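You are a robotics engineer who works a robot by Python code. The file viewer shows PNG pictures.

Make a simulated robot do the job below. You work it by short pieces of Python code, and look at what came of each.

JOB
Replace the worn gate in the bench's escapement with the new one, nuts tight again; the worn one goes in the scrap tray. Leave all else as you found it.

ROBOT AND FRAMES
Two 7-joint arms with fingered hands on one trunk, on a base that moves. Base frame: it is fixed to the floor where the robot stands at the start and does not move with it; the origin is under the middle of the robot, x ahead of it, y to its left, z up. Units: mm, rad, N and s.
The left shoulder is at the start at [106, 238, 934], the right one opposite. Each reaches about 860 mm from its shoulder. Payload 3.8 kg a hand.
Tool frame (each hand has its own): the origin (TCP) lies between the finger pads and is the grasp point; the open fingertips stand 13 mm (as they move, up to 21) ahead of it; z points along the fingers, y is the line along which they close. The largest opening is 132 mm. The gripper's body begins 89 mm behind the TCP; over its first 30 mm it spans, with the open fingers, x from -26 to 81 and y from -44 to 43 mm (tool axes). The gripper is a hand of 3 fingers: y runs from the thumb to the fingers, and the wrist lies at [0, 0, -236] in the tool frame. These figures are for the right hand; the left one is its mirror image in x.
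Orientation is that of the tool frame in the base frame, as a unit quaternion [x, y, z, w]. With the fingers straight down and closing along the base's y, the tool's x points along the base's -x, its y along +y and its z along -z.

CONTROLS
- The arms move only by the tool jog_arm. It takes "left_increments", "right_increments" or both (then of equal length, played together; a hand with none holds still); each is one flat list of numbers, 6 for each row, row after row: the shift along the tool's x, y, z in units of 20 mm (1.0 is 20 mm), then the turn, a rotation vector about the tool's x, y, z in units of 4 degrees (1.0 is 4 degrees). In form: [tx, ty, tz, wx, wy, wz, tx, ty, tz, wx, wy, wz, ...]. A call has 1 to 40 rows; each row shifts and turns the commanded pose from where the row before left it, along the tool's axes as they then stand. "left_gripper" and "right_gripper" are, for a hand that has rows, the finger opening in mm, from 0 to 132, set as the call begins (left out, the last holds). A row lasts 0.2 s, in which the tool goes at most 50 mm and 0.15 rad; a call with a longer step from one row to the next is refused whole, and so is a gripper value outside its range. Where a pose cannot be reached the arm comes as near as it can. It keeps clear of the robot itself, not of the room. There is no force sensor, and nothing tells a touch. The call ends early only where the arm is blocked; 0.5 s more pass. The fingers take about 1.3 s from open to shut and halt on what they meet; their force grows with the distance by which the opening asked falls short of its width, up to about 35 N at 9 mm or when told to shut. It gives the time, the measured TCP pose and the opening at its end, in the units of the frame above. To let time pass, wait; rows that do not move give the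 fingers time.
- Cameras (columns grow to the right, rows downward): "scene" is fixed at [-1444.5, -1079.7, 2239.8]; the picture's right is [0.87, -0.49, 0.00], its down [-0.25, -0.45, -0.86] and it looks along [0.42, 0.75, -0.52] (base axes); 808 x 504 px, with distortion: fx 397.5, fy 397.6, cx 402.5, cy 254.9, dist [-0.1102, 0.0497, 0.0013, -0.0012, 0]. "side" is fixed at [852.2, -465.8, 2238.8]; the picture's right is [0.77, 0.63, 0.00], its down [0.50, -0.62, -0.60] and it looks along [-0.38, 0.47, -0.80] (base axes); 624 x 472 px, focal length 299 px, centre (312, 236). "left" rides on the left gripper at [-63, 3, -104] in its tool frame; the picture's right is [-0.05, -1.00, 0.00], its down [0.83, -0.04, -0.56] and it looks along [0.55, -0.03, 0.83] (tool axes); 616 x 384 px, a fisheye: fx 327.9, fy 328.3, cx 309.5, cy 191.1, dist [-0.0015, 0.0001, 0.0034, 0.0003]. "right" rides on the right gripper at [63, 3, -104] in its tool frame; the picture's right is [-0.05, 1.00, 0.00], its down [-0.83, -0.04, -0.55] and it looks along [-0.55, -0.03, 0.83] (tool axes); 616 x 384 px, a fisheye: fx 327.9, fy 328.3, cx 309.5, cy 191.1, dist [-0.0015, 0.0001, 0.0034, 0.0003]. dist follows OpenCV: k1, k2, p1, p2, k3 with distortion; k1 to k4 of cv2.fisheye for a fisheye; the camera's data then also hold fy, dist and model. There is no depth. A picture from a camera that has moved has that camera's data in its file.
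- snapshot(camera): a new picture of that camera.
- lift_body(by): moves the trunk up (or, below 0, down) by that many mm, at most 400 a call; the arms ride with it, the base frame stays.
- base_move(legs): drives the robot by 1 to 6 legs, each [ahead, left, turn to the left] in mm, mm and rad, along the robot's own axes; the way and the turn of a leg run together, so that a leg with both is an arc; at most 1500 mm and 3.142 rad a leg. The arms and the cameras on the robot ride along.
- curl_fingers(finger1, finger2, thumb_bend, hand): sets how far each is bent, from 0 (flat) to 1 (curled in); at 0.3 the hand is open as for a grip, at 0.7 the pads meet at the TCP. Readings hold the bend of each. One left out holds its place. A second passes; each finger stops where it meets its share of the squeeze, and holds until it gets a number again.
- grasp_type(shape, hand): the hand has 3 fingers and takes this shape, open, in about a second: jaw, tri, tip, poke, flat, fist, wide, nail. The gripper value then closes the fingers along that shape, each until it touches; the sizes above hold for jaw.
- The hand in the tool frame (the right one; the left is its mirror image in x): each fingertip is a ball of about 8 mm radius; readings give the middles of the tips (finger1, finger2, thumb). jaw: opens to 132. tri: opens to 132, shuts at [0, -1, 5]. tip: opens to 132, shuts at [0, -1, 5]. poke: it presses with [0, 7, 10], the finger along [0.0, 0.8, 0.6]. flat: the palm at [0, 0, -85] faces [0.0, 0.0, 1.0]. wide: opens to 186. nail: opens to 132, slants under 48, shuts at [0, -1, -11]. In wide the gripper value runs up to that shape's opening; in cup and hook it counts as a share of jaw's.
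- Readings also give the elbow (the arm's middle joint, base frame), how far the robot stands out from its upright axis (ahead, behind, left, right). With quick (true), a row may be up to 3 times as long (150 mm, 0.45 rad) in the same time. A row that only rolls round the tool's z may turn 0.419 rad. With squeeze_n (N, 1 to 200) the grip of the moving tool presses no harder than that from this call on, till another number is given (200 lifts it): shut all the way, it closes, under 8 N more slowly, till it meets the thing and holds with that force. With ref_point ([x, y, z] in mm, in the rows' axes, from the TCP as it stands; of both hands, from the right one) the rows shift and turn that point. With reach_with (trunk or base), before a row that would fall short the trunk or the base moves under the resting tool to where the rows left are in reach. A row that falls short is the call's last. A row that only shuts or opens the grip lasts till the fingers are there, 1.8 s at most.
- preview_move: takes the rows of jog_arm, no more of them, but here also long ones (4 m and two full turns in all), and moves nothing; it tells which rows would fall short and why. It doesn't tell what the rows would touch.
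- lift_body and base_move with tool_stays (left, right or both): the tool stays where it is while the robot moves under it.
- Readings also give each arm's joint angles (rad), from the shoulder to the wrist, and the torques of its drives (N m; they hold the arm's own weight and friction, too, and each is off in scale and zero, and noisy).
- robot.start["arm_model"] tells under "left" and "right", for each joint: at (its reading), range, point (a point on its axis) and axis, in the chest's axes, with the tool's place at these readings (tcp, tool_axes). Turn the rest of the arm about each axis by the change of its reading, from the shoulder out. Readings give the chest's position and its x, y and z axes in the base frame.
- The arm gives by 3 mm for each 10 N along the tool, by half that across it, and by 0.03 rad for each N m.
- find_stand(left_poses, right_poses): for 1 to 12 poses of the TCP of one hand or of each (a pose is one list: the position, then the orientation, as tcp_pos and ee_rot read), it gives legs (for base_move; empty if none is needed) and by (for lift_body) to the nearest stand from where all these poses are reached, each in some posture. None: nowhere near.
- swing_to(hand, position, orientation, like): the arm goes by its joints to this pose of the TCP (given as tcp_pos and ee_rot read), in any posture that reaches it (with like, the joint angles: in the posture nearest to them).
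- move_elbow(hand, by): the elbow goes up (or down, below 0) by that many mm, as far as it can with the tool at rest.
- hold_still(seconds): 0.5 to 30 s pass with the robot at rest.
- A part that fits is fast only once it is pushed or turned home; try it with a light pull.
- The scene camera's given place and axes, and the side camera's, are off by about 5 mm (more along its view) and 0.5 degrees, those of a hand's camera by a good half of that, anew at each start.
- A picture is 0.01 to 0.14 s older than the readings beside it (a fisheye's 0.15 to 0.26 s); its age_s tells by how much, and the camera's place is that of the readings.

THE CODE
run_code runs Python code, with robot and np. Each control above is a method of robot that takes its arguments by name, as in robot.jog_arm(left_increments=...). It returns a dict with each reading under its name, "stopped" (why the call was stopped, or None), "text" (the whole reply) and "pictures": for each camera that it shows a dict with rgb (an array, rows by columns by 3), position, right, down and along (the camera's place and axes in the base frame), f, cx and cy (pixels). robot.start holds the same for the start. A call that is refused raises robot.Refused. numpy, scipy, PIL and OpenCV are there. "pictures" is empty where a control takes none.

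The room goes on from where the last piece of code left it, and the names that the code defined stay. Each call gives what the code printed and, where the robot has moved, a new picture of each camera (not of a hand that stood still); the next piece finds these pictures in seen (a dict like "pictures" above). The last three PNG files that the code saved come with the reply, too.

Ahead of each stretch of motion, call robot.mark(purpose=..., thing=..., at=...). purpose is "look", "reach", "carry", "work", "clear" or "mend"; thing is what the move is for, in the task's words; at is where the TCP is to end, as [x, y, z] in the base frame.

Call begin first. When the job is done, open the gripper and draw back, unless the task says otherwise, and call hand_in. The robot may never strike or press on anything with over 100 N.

Request:
begin()

```text
The code runs in /workdir/runs/start0.
time_s: 0.0
left_tcp_pos: [325.1, 419.9, 1050.6]
left_ee_rot: [0.0, 1.0, 0.0, -0.001]
left_width: 132.0
left_shape: jaw
left_bend: [0.3, 0.3, 0.3]
left_fingertips: [[-11.8, 73.8, 4.8], [11.3, 73.8, 4.7], [0.2, -75.1, 3.9]]
left_joint angles: [1.304, 2.461, -0.201, 1.703, -0.731, 1.974, -1.285]
left_joint torques: [1.78, 8.1, 3.84, -4.11, 0.09, 0.18, -0.15]
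left_elbow: [66.7, 475.6, 1148.5]
right_tcp_pos: [437.9, 33.2, 1088.5]
right_ee_rot: [0.001, 1.0, 0.001, 0.0]
right_width: 131.7
right_shape: jaw
right_bend: [0.3, 0.3, 0.3]
right_fingertips: [[10.9, 73.5, 5.5], [-11.4, 74.5, 5.2], [0.3, -74.7, 3.8]]
right_joint angles: [2.915, 0.63, -1.328, 1.126, 2.203, -2.011, -0.267]
right_joint torques: [13.23, 4.33, 4.0, -2.1, -0.06, 0.12, 0.12]
right_elbow: [345.1, -214.0, 1183.7]
trunk travel left (down, up): [-239.0, 242.0]
robot x, y, heading: [0.2, 1.4, 0.001]
stands out: [483.0, 299.0, 551.0, 294.0]
chest position: [65.6, 0.0, 944.4]
chest axes: [[0.8098, 0.0, -0.5867], [0.0, 1.0, 0.0], [0.5867, 0.0, 0.8098]]
at 0 s; pictures: scene, right, left, side
```

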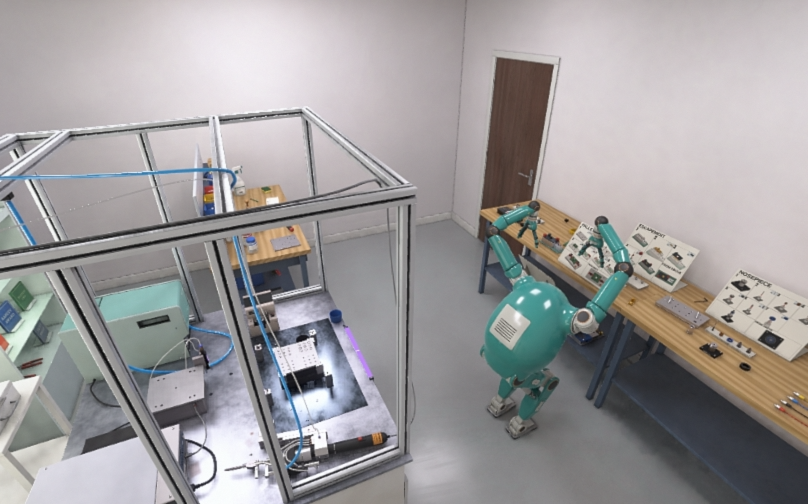

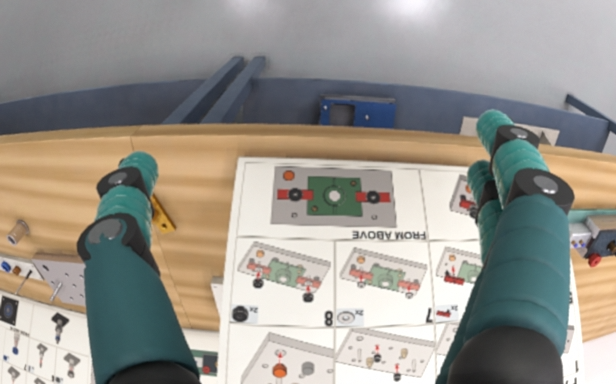

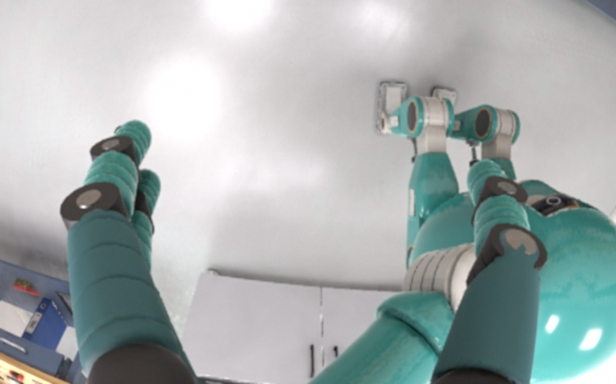

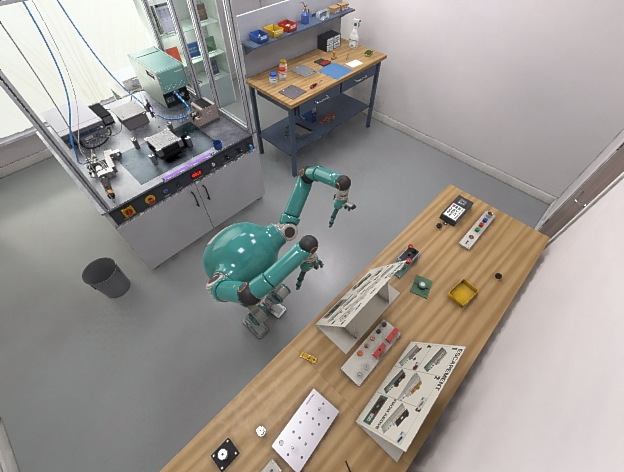

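```python
from PIL import Image
import cv2
print(robot.start.keys())
for k,v in robot.start['pictures'].items():
    print(k,{a:b for a,b in v.items() if a!='rgb'})
def crop(pic,box,s,name):
    im=Image.fromarray(pic['rgb'] if isinstance(pic,dict) else pic).crop(box)
    im=im.resize((int(im.width*s),int(im.height*s)),Image.BICUBIC); im.save(name)
P=robot.start['pictures']
crop(P['side'],(290,180,560,472),4,'a.png')
crop(P['scene'],(470,180,808,420),4,'b.png')
crop(P['right'],(0,0,616,384),2,'c.png')
print(robot.start['arm_model'])
```

```text
dict_keys(['stopped', 'text', 'time_s', 'left_tcp_pos', 'left_ee_rot', 'left_width', 'left_shape', 'left_bend', 'left_fingertips', 'left_joint angles', 'left_joint torques', 'left_elbow', 'right_tcp_pos', 'right_ee_rot', 'right_width', 'right_shape', 'right_bend', 'right_fingertips', 'right_joint angles', 'right_joint torques', 'right_elbow', 'trunk travel left (down, up)', 'robot x, y, heading', 'stands out', 'chest position', 'chest axes', 'pictures', 'arm_model'])
scene {'position': array([-1444.5, -1079.7,  2239.8]), 'right': array([ 0.8717, -0.4901,  0.    ]), 'down': array([-0.2533, -0.4505, -0.8561]), 'along': array([ 0.4195,  0.7462, -0.5168]), 'f': 397.5, 'cx': 402.5, 'cy': 254.9, 'fy': 397.6, 'dist': array([-0.1102,  0.0497,  0.0013, -0.0012,  0.    ]), 'model': 'radial', 'age_s': 0.095}
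right {'position': array([ 375.8,   35.5, 1190.2]), 'right': array([ 5.490e-02,  9.985e-01, -1.000e-04]), 'down': array([ 0.8315, -0.0456,  0.5537]), 'along': array([ 0.5528, -0.0305, -0.8328]), 'f': 327.9, 'cx': 309.5, 'cy': 191.1, 'fy': 328.3, 'dist': array([-0.0015,  0.0001,  0.0034,  0.0003]), 'model': 'fisheye', 'age_s': 0.238}
left {'position': array([ 387.8,  422.8, 1152.8]), 'right': array([ 5.130e-02, -9.986e-01, -5.000e-04]), 'down': array([-0.8311, -0.043 ,  0.5546]), 'along': array([-0.5538, -0.028 , -0.8322]), 'f': 327.9, 'cx': 309.5, 'cy': 191.1, 'fy': 328.3, 'dist': array([-0.0015,  0.0001,  0.0034,  0.0003]), 'model': 'fisheye', 'age_s': 0.197}
side {'position': array([ 852.2, -465.8, 2238.8]), 'right': array([0.7746, 0.6325, 0.    ]), 'down': array([ 0.5046, -0.618 , -0.6029]), 'along': array([-0.3813,  0.467 , -0.7978]), 'f': 299.3, 'cx': 312.0, 'cy': 236.0, 'age_s': 0.095}
{'left': {'at': [1.30428, 2.46057, -0.20001, 1.70414, -0.73059, 1.97309, -1.28491], 'range': [[-1.15192, 2.96706], [-0.40143, 2.56563], [-2.56563, 2.56563], [0.03491, 2.51327], [-2.86234, 2.86234], [-2.00713, 2.00713], [-3.00197, 3.00197]], 'point': [[20.0, 173.9, 0.0], [39.7, 238.5, 14.4], [-12.2, 311.1, 51.6], [-121.0, 475.7, 165.1], [-88.8, 472.4, 259.5], [9.3, 419.9, 428.5], [41.6, 419.9, 383.9]], 'axis': [[0.0, -0.9553, -0.2955], [0.2635, -0.2851, 0.9216], [0.5366, -0.7506, -0.3856], [0.7334, 0.6408, -0.227], [-0.4851, 0.2593, -0.8351], [0.2283, 0.9595, 0.1653], [-0.5868, 0.0001, 0.8098]], 'slides': [False, False, False, False, False, False, False], 'tcp': [148.0, 419.9, 237.1], 'tool_axes': [[-0.8098, -0.0001, -0.5868], [0.0, 1.0, -0.0001], [0.5868, -0.0001, -0.8098]]}, 'right': {'at': [2.914, 0.62954, -1.3282, 1.12644, 2.20295, -2.0101, -0.26616], 'range': [[-1.15192, 2.96706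], [-0.40143, 2.56563], [-2.56563, 2.56563], [0.03491, 2.51327], [-2.86234, 2.86234], [-2.00713, 2.00713], [-3.00197, 3.00197]], 'point': [[20.0, -173.9, 0.0], [24.6, -231.0, 38.5], [45.2, -234.6, 132.9], [88.6, -213.8, 355.4], [91.1, -144.2, 426.7], [79.8, 32.4, 525.0], [112.1, 32.4, 480.4]], 'axis': [[0.0, -0.9553, 0.2955], [0.9742, -0.0667, -0.2155], [0.2134, -0.0368, 0.9763], [-0.9632, -0.1748, 0.204], [-0.0555, 0.8725, 0.4854], [0.7813, -0.2648, 0.5653], [0.5863, 0.0006, -0.8101]], 'slides': [False, False, False, False, False, False, False], 'tcp': [218.4, 32.5, 333.5], 'tool_axes': [[-0.8101, 0.0018, -0.5863], [0.0011, 1.0, 0.0015], [0.5863, 0.0006, -0.8101]]}}
at 0 s; pictures: a.png, b.png, c.png
```

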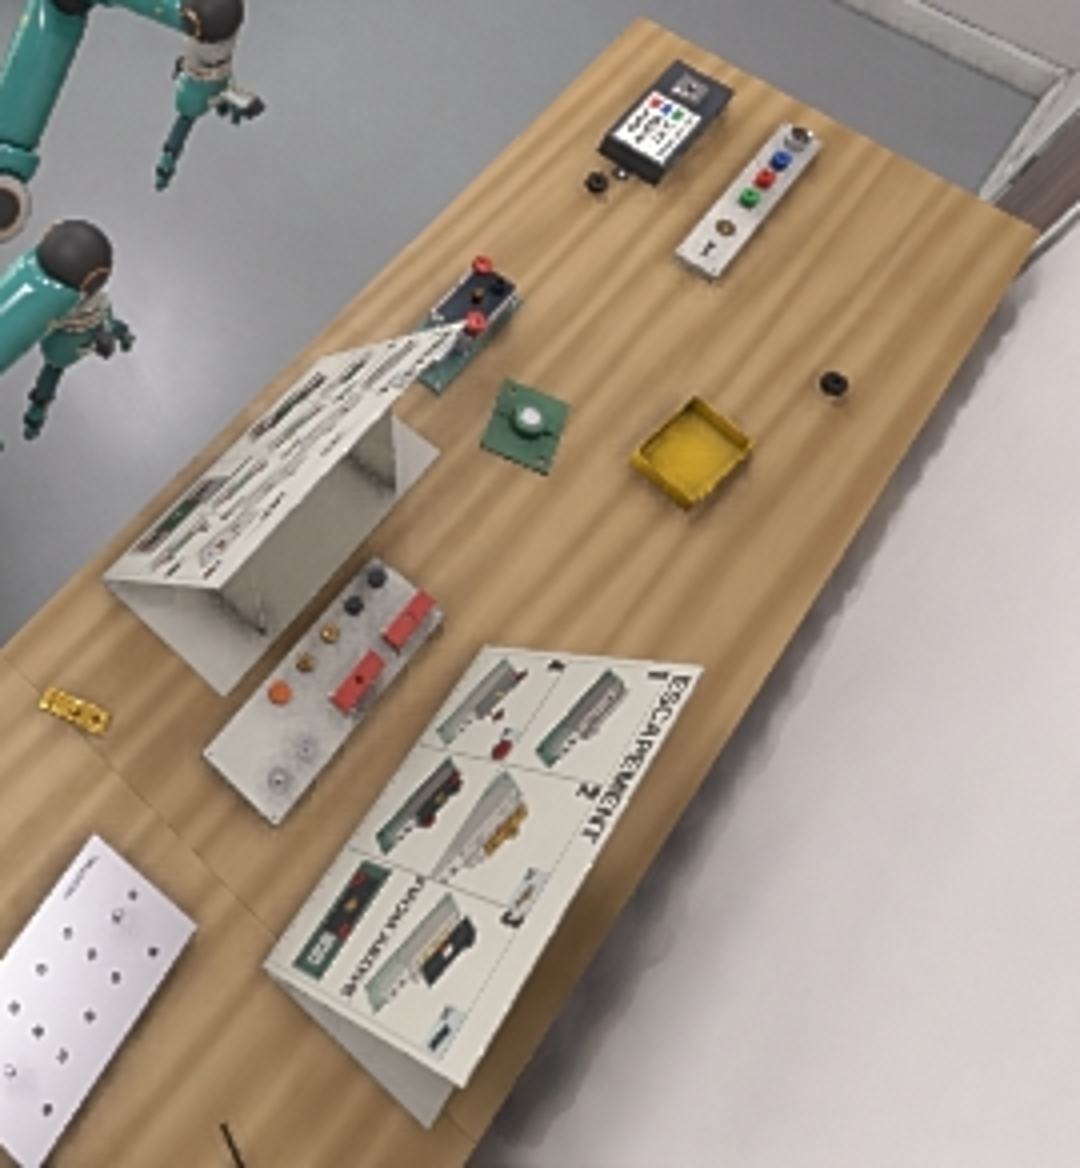

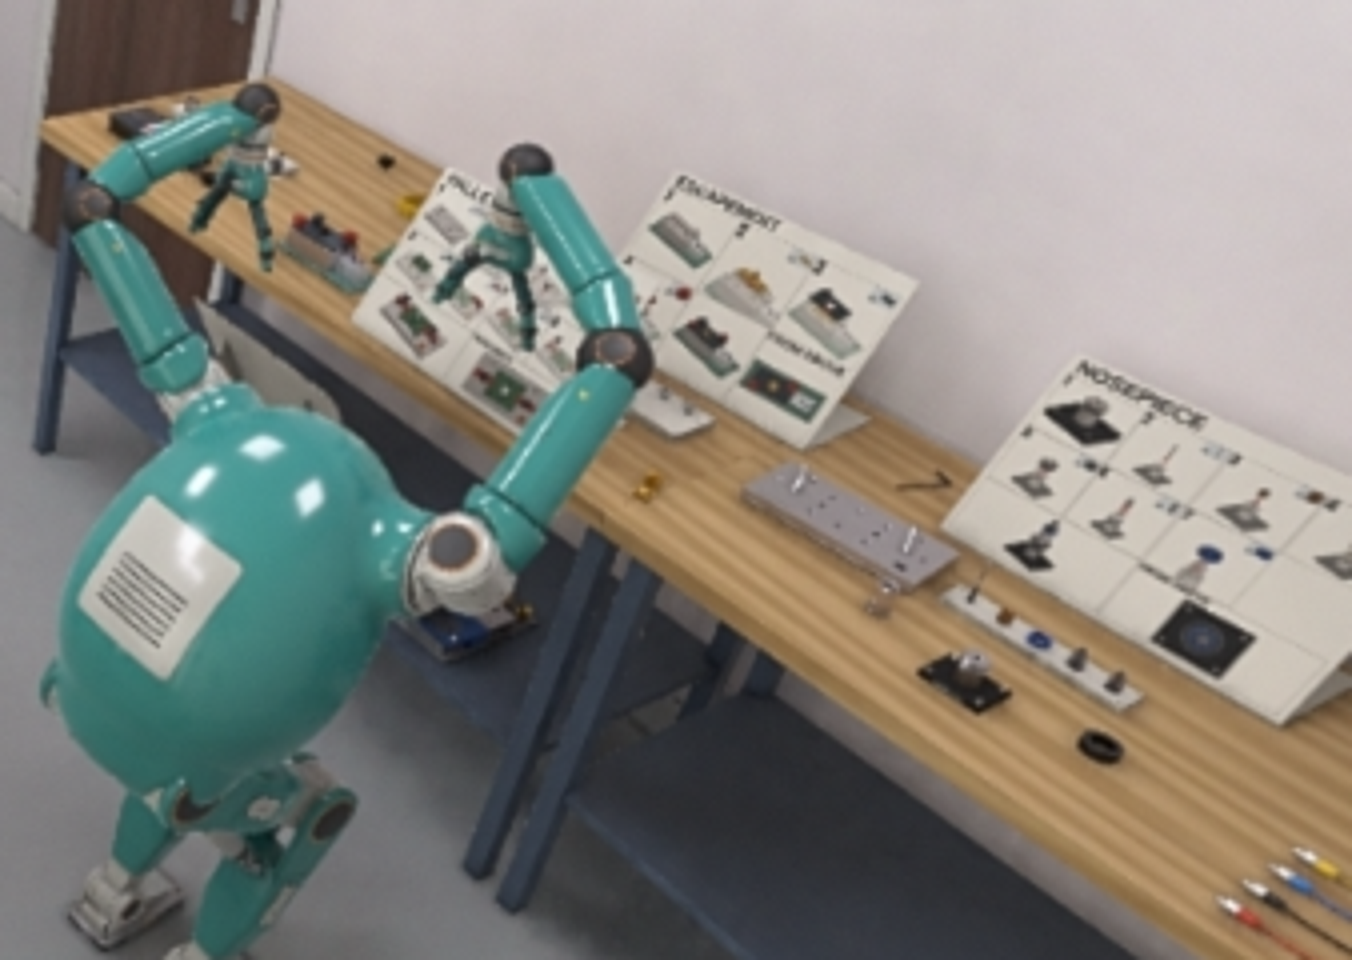

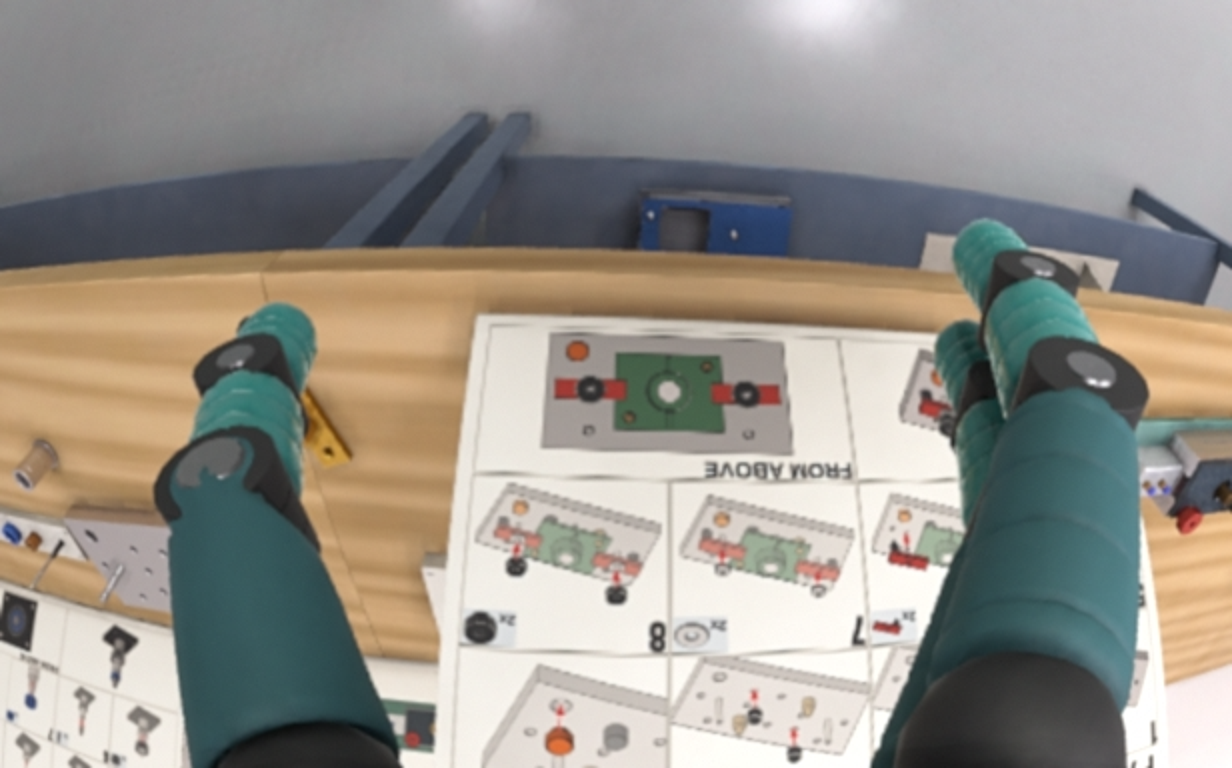

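```python
def unproj(pic,u,v):
    f=pic['f'];fy=pic.get('fy',f)
    K=np.array([[f,0,pic['cx']],[0,fy,pic['cy']],[0,0,1.]])
    p=np.array([[[u,v]]],float)
    m=pic.get('model')
    if m=='fisheye':
        xd=(u-pic['cx'])/f; yd=(v-pic['cy'])/fy; td=np.hypot(xd,yd); t=td; k=pic['dist']
        for i in range(20):
            t=td/(1+k[0]*t**2+k[1]*t**4+k[2]*t**6+k[3]*t**8)
        s=np.sin(t)/max(td,1e-9); d=np.array([xd*s,yd*s,np.cos(t)])
    elif m=='radial':
        x,y=cv2.undistortPoints(p,K,np.array(pic['dist']))[0,0]; d=np.array([x,y,1.])
    else:
        d=np.array([(u-pic['cx'])/f,(v-pic['cy'])/fy,1.])
    w=d[0]*np.array(pic['right'])+d[1]*np.array(pic['down'])+d[2]*np.array(pic['along'])
    return np.array(pic['position'],float),w/np.linalg.norm(w)
def proj(pic,X):
    X=np.atleast_2d(np.array(X,float))-pic['position']
    c=np.stack([X@pic['right'],X@pic['down'],X@pic['along']],1)
    f=pic['f'];fy=pic.get('fy',f); m=pic.get('model')
    if m=='fisheye':
        r=np.hypot(c[:,0],c[:,1]); t=np.arctan2(r,c[:,2]); k=pic['dist']
        td=t*(1+k[0]*t**2+k[1]*t**4+k[2]*t**6+k[3]*t**8); x=c[:,0]/np.maximum(r,1e-9)*td; y=c[:,1]/np.maximum(r,1e-9)*td
    else:
        x=c[:,0]/c[:,2]; y=c[:,1]/c[:,2]
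        if m=='radial':
            k1,k2,p1,p2,k3=pic['dist']; r2=x*x+y*y; g=1+k1*r2+k2*r2**2+k3*r2**3
            x,y=x*g+2*p1*x*y+p2*(r2+2*x*x), y*g+p1*(r2+2*y*y)+2*p2*x*y
    return np.stack([x*f+pic['cx'],y*fy+pic['cy']],1)
def onz(pic,u,v,z):
    o,d=unproj(pic,u,v); return o+d*(z-o[2])/d[2]
def tri(*obs):
    A=np.zeros((3,3));b=np.zeros(3);R=[]
    for pic,u,v in obs:
        o,d=unproj(pic,u,v); M=np.eye(3)-np.outer(d,d); A+=M;b+=M@o;R.append((o,M))
    X=np.linalg.solve(A,b)
    return X.round(1),[round(float(np.linalg.norm(M@(X-o))),1) for o,M in R]
S=P['side'];C=P['scene'];Rr=P['right']
sd=lambda x,y:(S,290+x/4-.5,180+y/4-.5)
sc=lambda x,y:(C,470+x/4-.5,180+y/4-.5)
rr=lambda x,y:(Rr,x/2-.5,y/2-.5)
print('gate',tri(sd(75,710),sc(648,487)))
print('corner',tri(sd(640,18),sc(42,122)))
print('corner2',tri(sd(1036,232),sc(275,78)))
print('blk',tri(sd(833,383),sc(385,161)))
print('nutR',tri(sd(476,322),sc(348,241),rr(1188,520)))
print('nutL',tri(sd(482,265),sc(297,221)))
print('placard corner',tri(sd(105,578),rr(478,316)))
print('placard top L',tri(sd(465,321),sc(445,170)))
print('esc placard top', tri(sd(703,667),sc(675,172)), tri(sd(465,1086),sc(918,281)))
print('esc placard bot', tri(sd(266,966),sc(800,449)))
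# rectify placard
def rect(pic,quad,W,H,name):
    M=cv2.getPerspectiveTransform(np.float32(quad),np.float32([[0,0],[W,0],[W,H],[0,H]]))
    im=cv2.warpPerspective(pic['rgb'],M,(W,H),flags=cv2.INTER_CUBIC); Image.fromarray(im).save(name)
q=[sd(703,667),sd(465,1086),sd(266,966),sd(483,647)]
rect(S,[a[1:] for a in q],1200,900,'a.png')
crop(S,(385,235,435,285),16,'b.png')
crop(S,(290,340,330,375),16,'c.png')
```

```text
gate (array([ 601.6, -184.2,  846. ]), [1.8, 1.8])
corner (array([ 625.8, 1268.7,  841.7]), [5.8, 5.8])
corner2 (array([1260.1, 1209.9,  837.7]), [6.7, 6.7])
blk (array([1114.9,  764.7,  849.1]), [2.5, 2.5])
nutR (array([712.9, 506.9, 907.6]), [5.4, 14.3, 15.0])
nutL (array([671. , 600.3, 902.7]), [2.2, 2.2])
placard corner (array([539. , -53.6, 869.4]), [0.5, 0.5])
placard top L (array([ 719.9,  361.7, 1098.7]), [2.5, 2.5])
esc placard top (array([1077.8,  164.9, 1095.4]), [0.6, 0.6]) (array([1057.8, -256.7, 1101.8]), [4.9, 4.9])
esc placard bot (array([ 904.2, -249.9,  844.1]), [3.9, 3.9])
at 0 s; pictures: a.png, b.png, c.png
```

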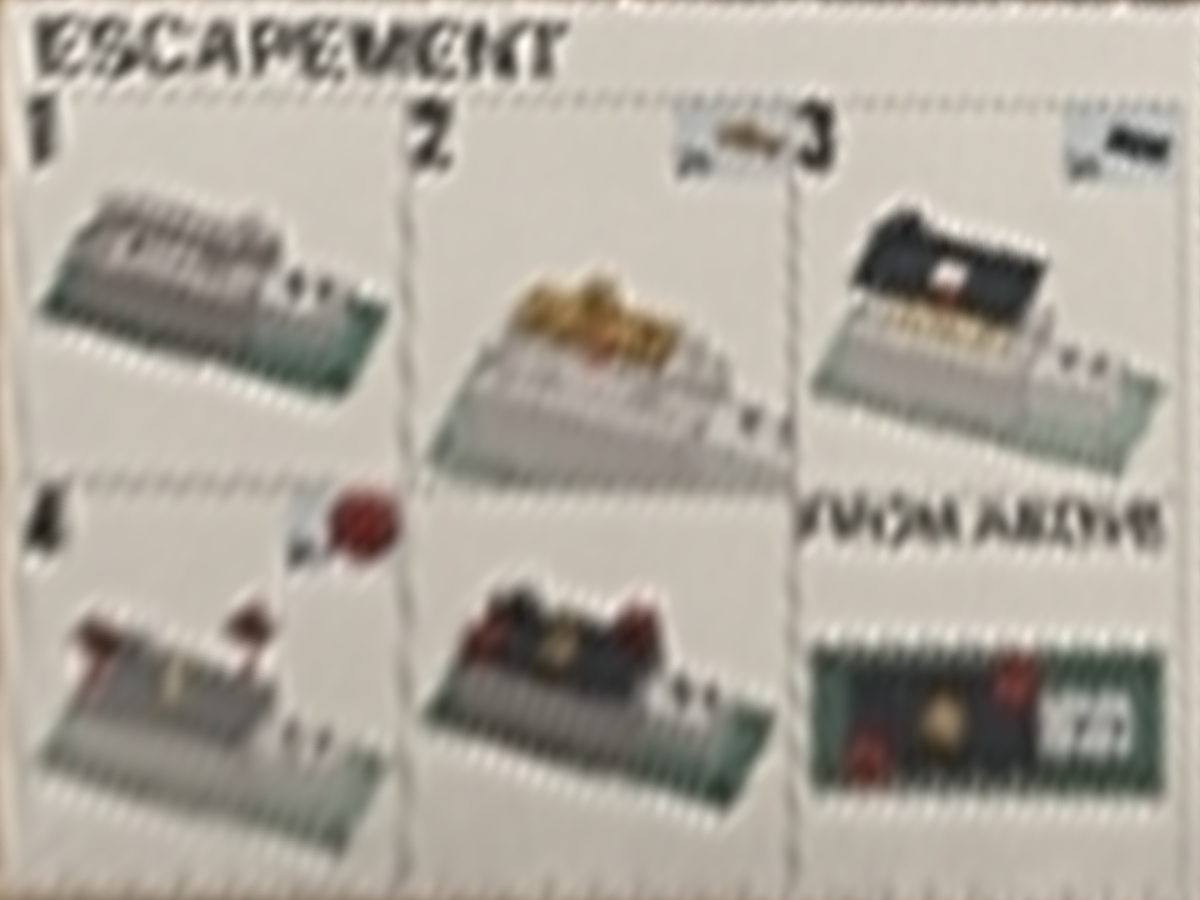

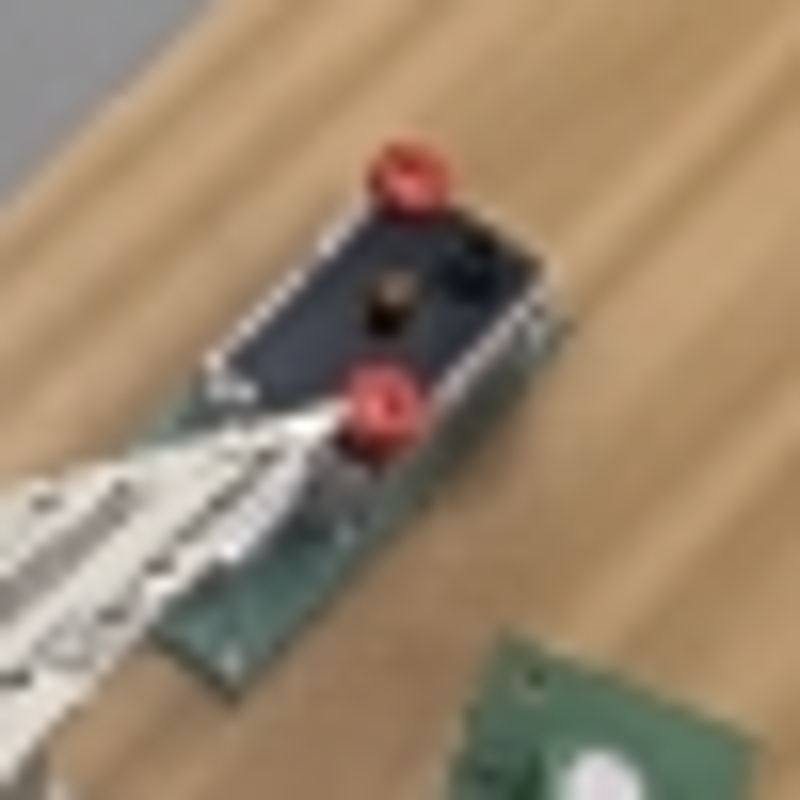

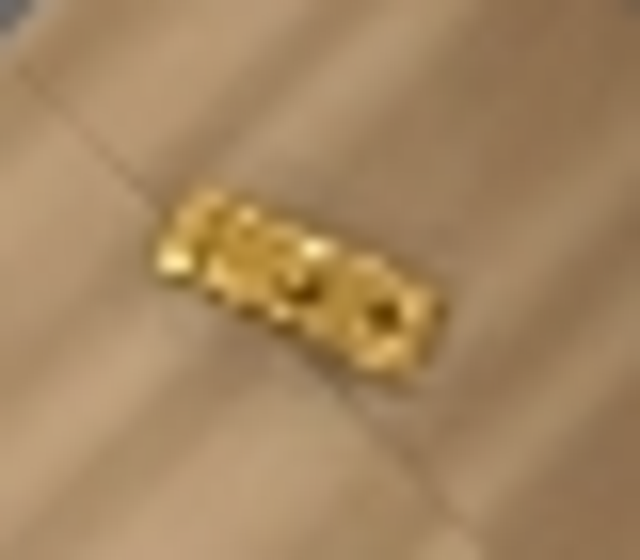

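```python
from PIL import ImageDraw
def ortho(pic,x0,x1,y0,y1,z,s,name=None,grid=100):
    # image up = +x, image right = -y
    W=int((y1-y0)*s);H=int((x1-x0)*s)
    uu,vv=np.meshgrid(np.arange(W),np.arange(H))
    X=np.stack([x1-vv/s,y1-uu/s,np.full(uu.shape,z)],-1).reshape(-1,3)
    p=proj(pic,X).astype(np.float32).reshape(H,W,2)
    im=cv2.remap(pic['rgb'],p[...,0],p[...,1],cv2.INTER_CUBIC)
    I=Image.fromarray(im);D=ImageDraw.Draw(I)
    if grid:
        for x in np.arange(np.ceil(x0/grid)*grid,x1,grid):
            v=(x1-x)*s; D.text((2,v-5),str(int(x)),fill=(255,255,0))
            for y in np.arange(np.ceil(y0/grid)*grid,y1,grid):
                u=(y1-y)*s; D.line([(u-3,v),(u+3,v)],fill=(0,255,255)); D.line([(u,v-3),(u,v+3)],fill=(0,255,255))
        for y in np.arange(np.ceil(y0/grid)*grid,y1,grid):
            u=(y1-y)*s; D.text((u-8,2),str(int(y)),fill=(255,255,0))
    if name: I.save(name)
    return im
ortho(S,400,1300,-500,1300,840,0.85,'a.png');
ortho(Rr,400,900,-400,700,840,1.3,'b.png');
crop(Rr,(556,190,616,290),10,'c.png')
```

```text
at 0 s; pictures: a.png, b.png, c.png
```

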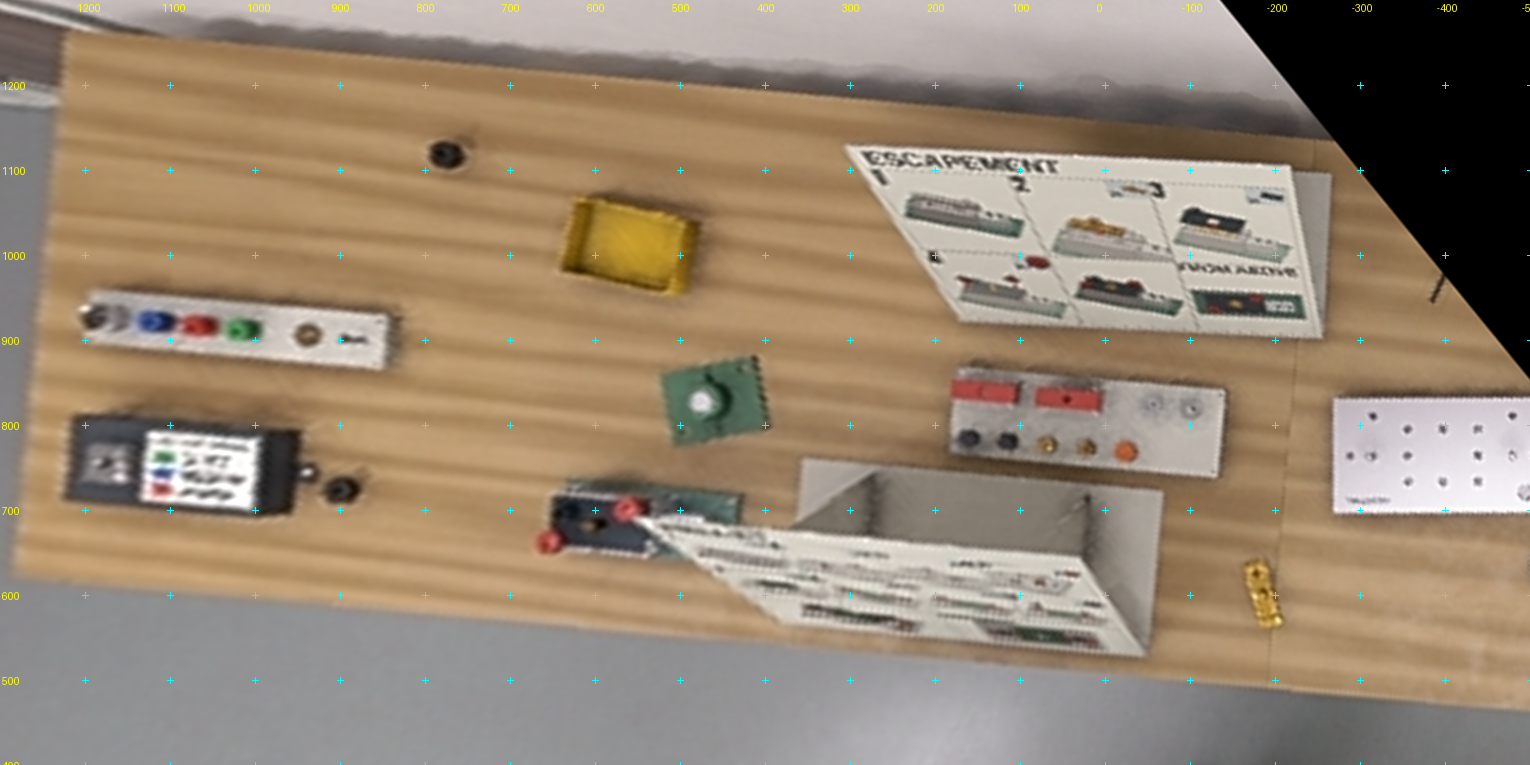

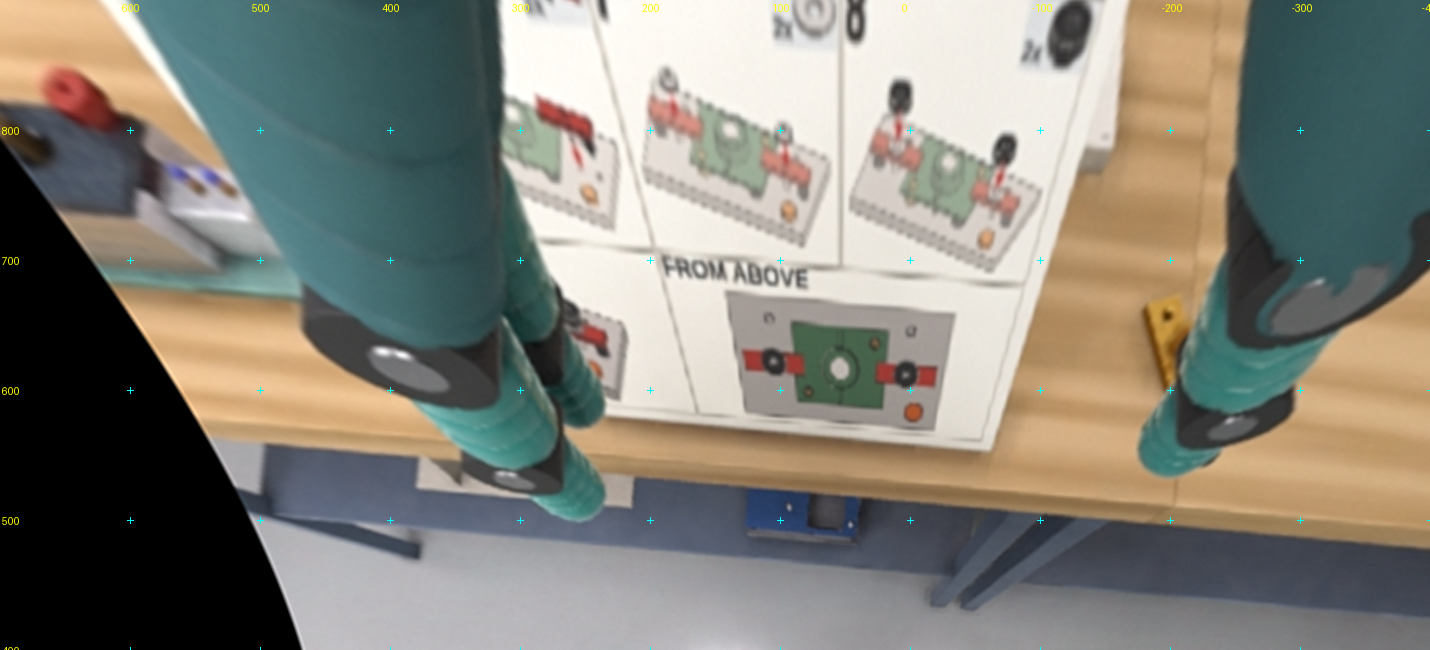

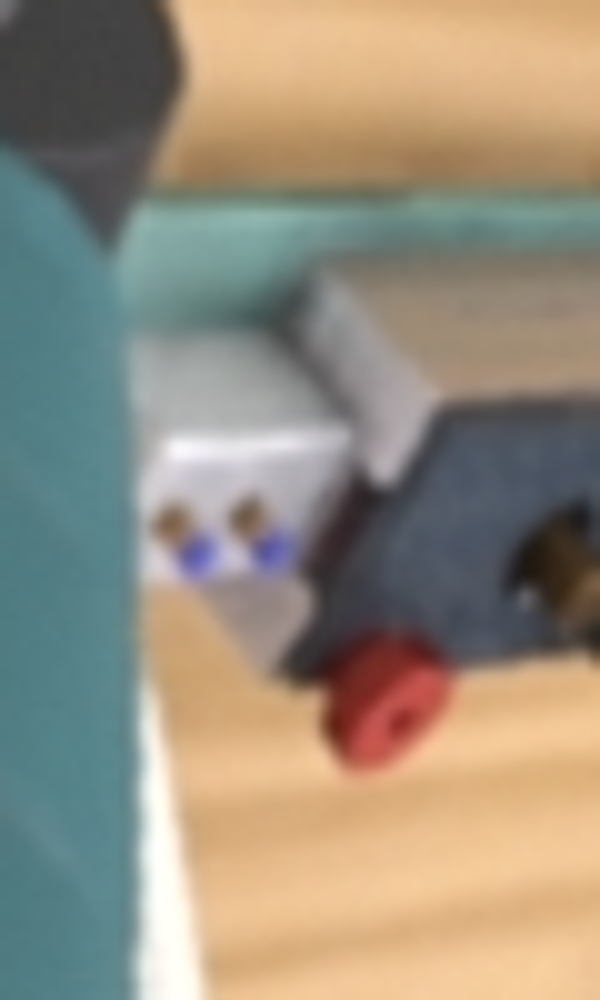

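```python
from scipy.spatial.transform import Rotation as Rot, Slerp
from scipy.optimize import least_squares
np.set_printoptions(precision=2,suppress=True,linewidth=160)
R0=Rot.from_quat([0,1,0,0])
def down(yaw_deg,tilt=0,tdir=0):
    # fingers down, turned by yaw about base z; tilt leans the fingers toward azimuth tdir
    r=Rot.from_euler('z',yaw_deg,degrees=True)*R0
    if tilt:
        a=np.radians(tdir); ax=np.array([np.sin(a),-np.cos(a),0]); r=Rot.from_rotvec(ax*np.radians(tilt))*r
    return r
def pose(p,r): return [float(x) for x in list(p)+list(r.as_quat())]
AM=robot.start['arm_model']
def fk(h,q):
    m=AM[h]; T=np.eye(4); pts=[]
    for i in range(7):
        a=np.array(m['axis'][i]);a/=np.linalg.norm(a);p=np.array(m['point'][i])
        pts.append(T[:3,:3]@p+T[:3,3])
        Ri=Rot.from_rotvec(a*(q[i]-m['at'][i])).as_matrix(); Ti=np.eye(4);Ti[:3,:3]=Ri;Ti[:3,3]=p-Ri@p
        T=T@Ti
    return T[:3,:3]@np.array(m['tcp'])+T[:3,3], T[:3,:3]@np.array(m['tool_axes']).T, np.array(pts)
st=robot.start
Cp=np.array(st['chest position']);Ca=np.array(st['chest axes']).T
for h in ('left','right'):
    p,Rm,pts=fk(h,st[h+'_joint angles']); print(Cp+Ca@p, (Ca@Rm).round(2)); print(Cp+pts@Ca.T)
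print(robot.find_stand(right_poses=[pose([602,-184,860],down(-20)),pose([602,-184,1000],down(-20))])['text'])
print(robot.find_stand(left_poses=[pose([671,600,900],down(0)),pose([712,510,900],down(0)),pose([690,560,1000],down(180)),pose([1010,560,880],down(180,25,0))],right_poses=[pose([690,560,890],down(30))])['text'])
print(robot.find_stand(left_poses=[pose([671,600,900],down(0)),pose([712,510,900],down(0)),pose([690,560,1000],down(180)),pose([1010,560,880],down(180))],right_poses=[pose([690,560,890],down(30))])['text'])
crop(S,(190,150,370,350),5,'a.png')
crop(C,(470,190,660,450),4,'b.png')
```

```text
[ 324.42  420.36 1049.62] [[-1. -0. -0.]
 [-0.  1.  0.]
 [ 0.  0. -1.]]
[[  81.8   173.9   932.67]
 [ 106.19  238.5   932.77]
 [  85.98  311.07  993.37]
 [  64.44  475.63 1149.16]
 [ 145.92  472.48 1206.7 ]
 [ 324.61  420.3  1286.  ]
 [ 324.55  420.32 1230.93]]
[ 437.98   32.23 1086.91] [[-1.  0.  0.]
 [ 0.  1.  0.]
 [-0.  0. -1.]]
[[  81.8  -173.9   932.67]
 [ 108.1  -231.    961.16]
 [ 180.1  -234.64 1025.59]
 [ 345.63 -213.93 1180.48]
 [ 389.45 -144.39 1236.86]
 [ 437.95   32.11 1323.3 ]
 [ 437.97   32.12 1268.23]]
legs: [[75.0, 0.0, 0.0]]
by: 0.0
legs: [[375.0, 375.0, 0.0]]
by: 100.0
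legs: [[375.0, 375.0, 0.0]]
by: 100.0
at 0 s; pictures: scene, side, a.png, b.png
```

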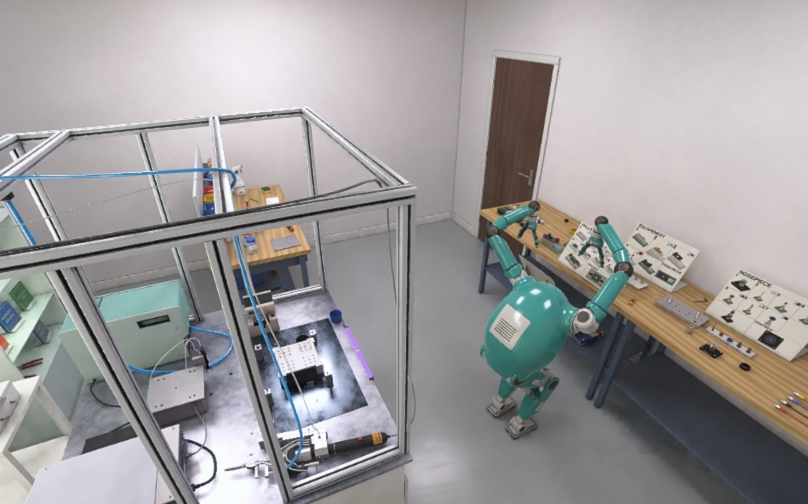

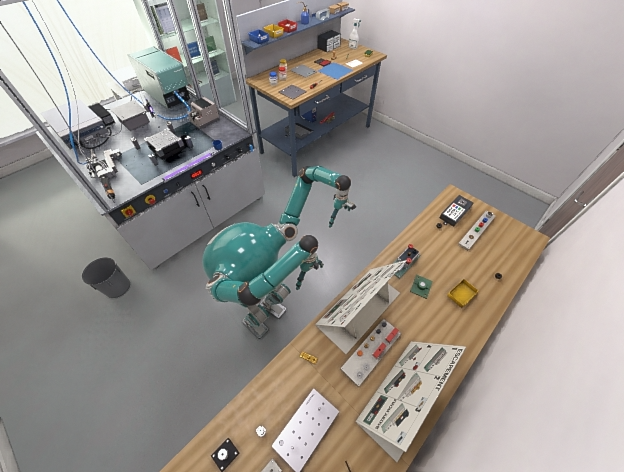

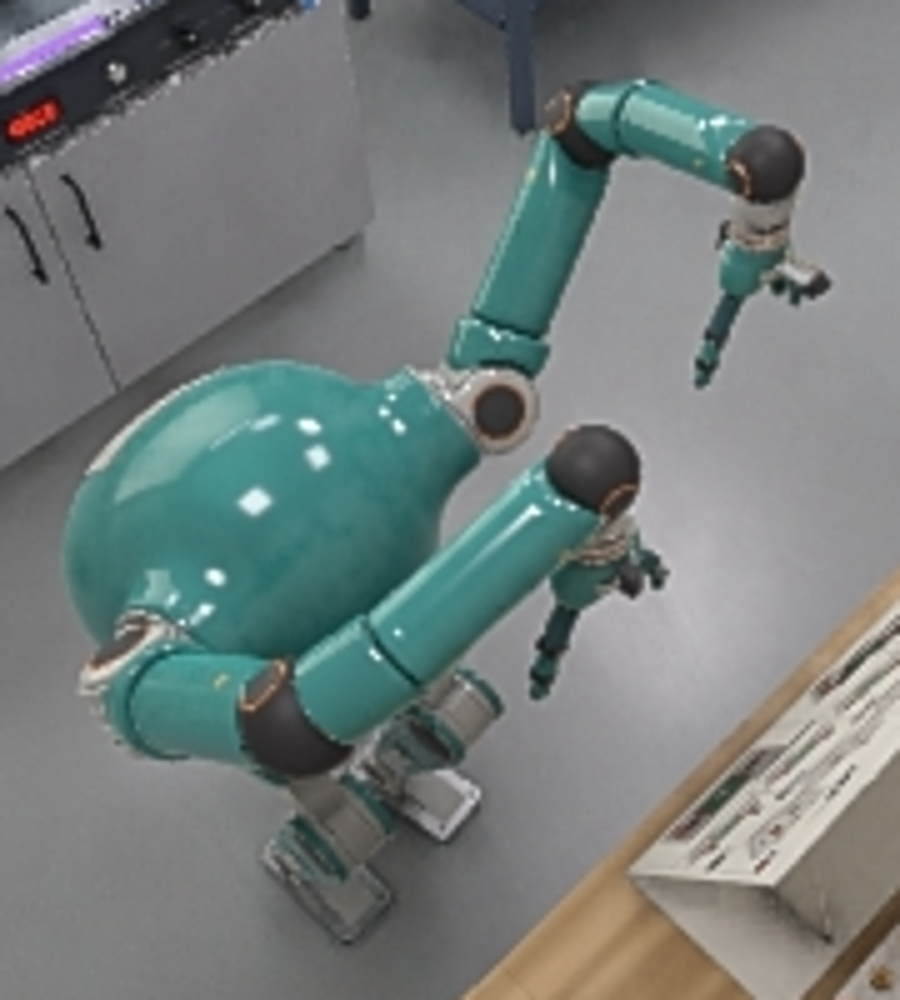

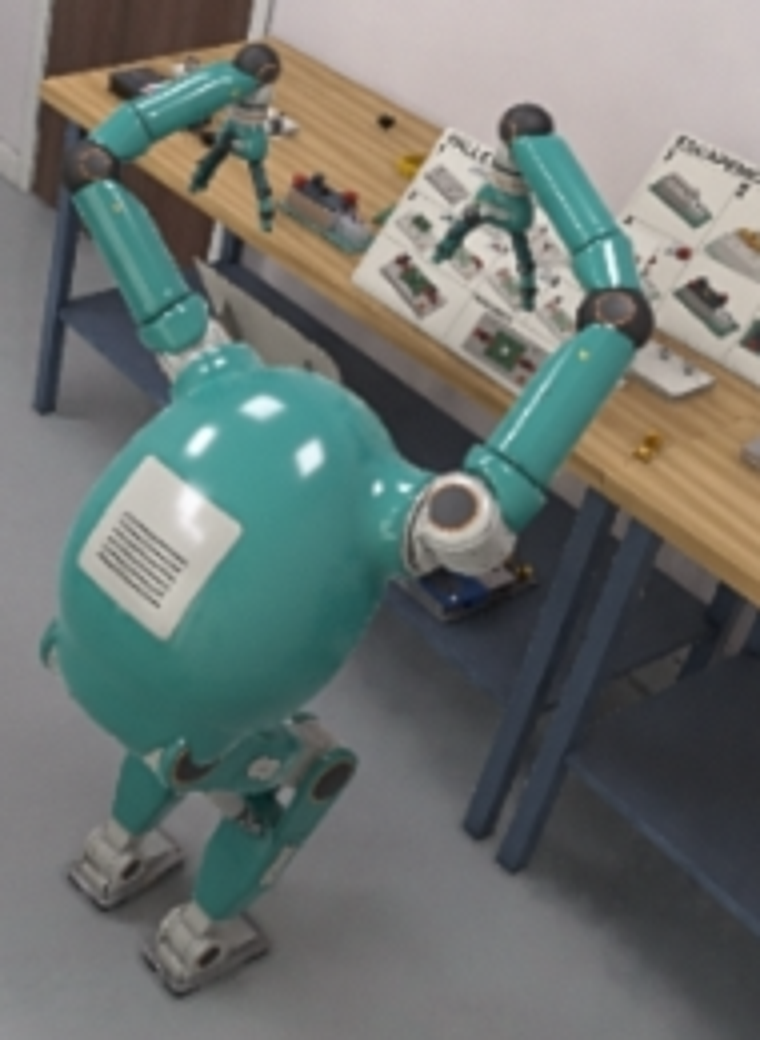

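```python
robot.mark(purpose="reach",thing="new gate",at=[602,-184,865])
r=robot.lift_body(by=170,tool_stays='both')
print(r['text'])
last=r
```

```text
time_s: 3.1
left_tcp_pos: [325.4, 420.3, 1049.3]
left_ee_rot: [0.0, 1.0, 0.001, -0.001]
left_width: 132.0
left_shape: jaw
left_bend: [0.3, 0.3, 0.3]
left_fingertips: [[-11.8, 73.8, 4.8], [11.3, 73.8, 4.7], [0.2, -75.1, 3.9]]
left_joint angles: [1.251, 2.257, -0.654, 2.107, -0.972, 1.553, -1.168]
left_joint torques: [3.72, 8.32, 5.24, -3.71, 0.17, 0.2, -0.2]
left_elbow: [42.3, 515.1, 1275.2]
right_tcp_pos: [437.6, 31.7, 1085.3]
right_ee_rot: [0.001, 1.0, 0.001, -0.001]
right_width: 131.7
right_shape: jaw
right_bend: [0.3, 0.3, 0.3]
right_fingertips: [[10.9, 73.5, 5.5], [-11.4, 74.5, 5.2], [0.3, -74.7, 3.8]]
right_joint angles: [2.456, 0.691, -1.454, 1.522, 2.107, -1.613, -0.209]
right_joint torques: [15.18, 5.16, 5.98, -2.28, 0.05, -0.01, 0.09]
right_elbow: [350.3, -251.8, 1294.5]
trunk travel left (down, up): [-409.0, 72.0]
robot x, y, heading: [0.2, 1.4, 0.001]
stands out: [482.0, 280.0, 592.0, 315.0]
chest position: [29.5, 0.2, 1109.8]
chest axes: [[0.9233, 0.0, -0.3842], [0.0, 1.0, 0.0], [0.3842, 0.0, 0.9233]]
at 3 s; pictures: scene, side
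```

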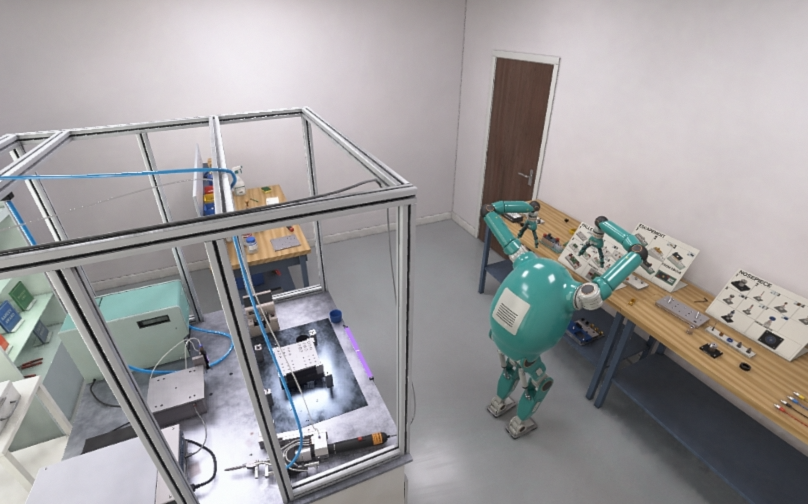

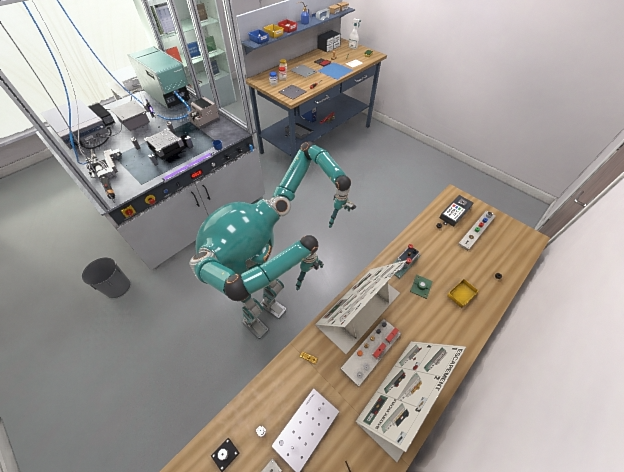

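```python
CMD={}
def meas(h,r=None):
    r=r or last
    return np.array(r[h+'_tcp_pos'],float),Rot.from_quat(r[h+'_ee_rot'])
def sync(h): CMD[h]=meas(h)
sync('left');sync('right')
def rows_from(start,poses):
    p,R=start;out=[]
    for q,Q in poses:
        out+=list(R.inv().apply(q-p)/20)+list((R.inv()*Q).as_rotvec()/np.radians(4)); p,R=q,Q
    return [float(x) for x in out]
def plan(start,wps,v=40,w=0.13,n=None,blend=True,ease=True):
    # waypoints [(p,R)], corners rounded, eased at both ends; v mm/row, w rad/row
    P_=[start]+[(np.array(p,float),R) for p,R in wps]; dense=[];s=[0]
    for (p0,Ra),(p1,Rb) in zip(P_[:-1],P_[1:]):
        rv=(Ra.inv()*Rb).as_rotvec(); L=max(np.linalg.norm(p1-p0)/v,np.linalg.norm(rv)/w,1e-3); s.append(s[-1]+L)
    s=np.array(s);T=s[-1]
    if n is None: n=max(1,int(np.ceil(T+(1.5 if ease and T>1 else 0))))
    t=np.arange(1,n+1)
    if ease and n>2:
        wt=np.ones(n); wt[0]=0.5; wt[-1]=0.35
        if n>4: wt[-2]=0.75; wt[1]=0.9
        u=np.cumsum(wt)/wt.sum()*T
    else: u=t/n*T
    def at(x):
        x=min(max(x,0),T); i=min(np.searchsorted(s,x,side='right')-1,len(P_)-2); f=(x-s[i])/(s[i+1]-s[i])
        (p0,Ra),(p1,Rb)=P_[i],P_[i+1]
        return p0+f*(p1-p0),Ra*Rot.from_rotvec(f*(Ra.inv()*Rb).as_rotvec())
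    out=[]
    for x in u:
        p,R=at(x)
        if blend:
            d=min(0.9,x,T-x)
            p=np.mean([at(x+k*d)[0] for k in np.linspace(-1,1,7)],0)
        out.append((p,R))
    out[-1]=P_[-1]
    return out
def yaw_of(R):
    x=R.apply([1,0,0]); return np.degrees(np.arctan2(-x[1],-x[0]))
def rep(r,hs=('left','right')):
    print('t',r['time_s'],'stopped',r['stopped'])
    for h in hs:
        p,R=meas(h,r); print(h,p,'yaw %.1f'%yaw_of(R),'z',R.apply([0,0,1]).round(3),'w',r[h+'_width'],'cmd-meas',(CMD[h][0]-p),np.degrees((CMD[h][1]*R.inv()).as_rotvec()))
        print('   q',r[h+'_joint angles'],'tips',r[h+'_fingertips'],'elbow',r[h+'_elbow'],'tq',r[h+'_joint torques'])
def play(left=None,right=None,lg=None,rg=None,preview=False,quiet=False,**kw):
    global last
    a={};D={'left':left,'right':right}
    n=max(len(x) for x in D.values() if x)
    for h,ps in D.items():
        if ps:
            ps=list(ps)+[ps[-1]]*(n-len(ps)); a[h+'_increments']=rows_from(CMD[h],ps)
    if preview:
        print(robot.preview_move(**a)['text']);return
    if lg is not None:a['left_gripper']=lg
    if rg is not None:a['right_gripper']=rg
    r=robot.jog_arm(**a,**kw); last=r
    for h,ps in D.items():
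        if ps: CMD[h]=ps[-1]
    if r['stopped']: print(r['text'])
    if not quiet: rep(r,[h for h in D if D[h]])
    return r
ps=plan(CMD['right'],[([500,-150,1050],down(-12)),([570,-190,960],down(-25))])
play(right=ps,preview=True)
play(right=plan(CMD['right'],[([500,-150,1050],down(-12)),([570,-190,960],down(-25)),([602,-184,920],down(-78)),([602,-184,860],down(-78))]),preview=True)
```

```text
every row is in reach
right fingertips at the last pose, as now bent (base frame): [[591.0, -117.0, 957.0], [613.0, -127.0, 957.0], [539.0, -257.0, 959.0]]
every row is in reach
right fingertips at the last pose, as now bent (base frame): [[673.0, -157.0, 857.0], [678.0, -180.0, 857.0], [530.0, -199.0, 858.0]]
at 3 s; pictures: scene, side
```

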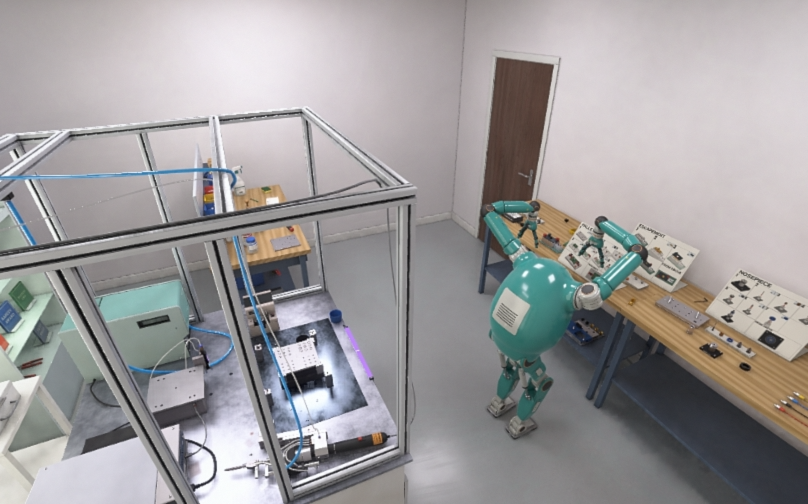

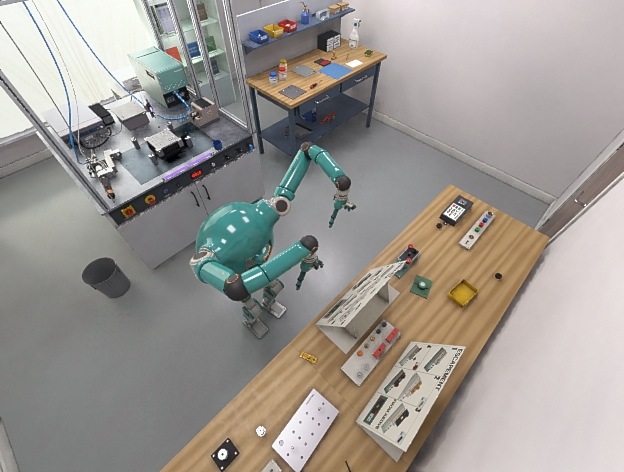

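```python
ps=plan(CMD['right'],[([500,-150,1050],down(-12)),([575,-188,950],down(-25))])
r=play(right=ps,rg=50)
def snap(c):
    return robot.snapshot(camera=c)['pictures'][c]
G1=snap('right')
crop(G1,(0,0,616,384),2.2,'a.png')
```

```text
t 5.5 stopped None
right [ 576.3 -187.2  951.9] yaw -25.2 z [-0.  0. -1.] w 49.6 cmd-meas [-1.3 -0.8 -1.9] [-0.02 -0.11  0.18]
   q [2.149, 1.044, -1.637, 1.431, 1.897, -1.459, -0.332] tips [[12.1, 31.7, 5.0], [-12.5, 32.2, 5.2], [-0.3, -34.5, 3.9]] elbow [350.2, -377.9, 1213.0] tq [15.71, 3.21, 6.38, -1.39, -0.09, 0.16, 0.09]
at 5 s; pictures: scene, right, side, a.png
```

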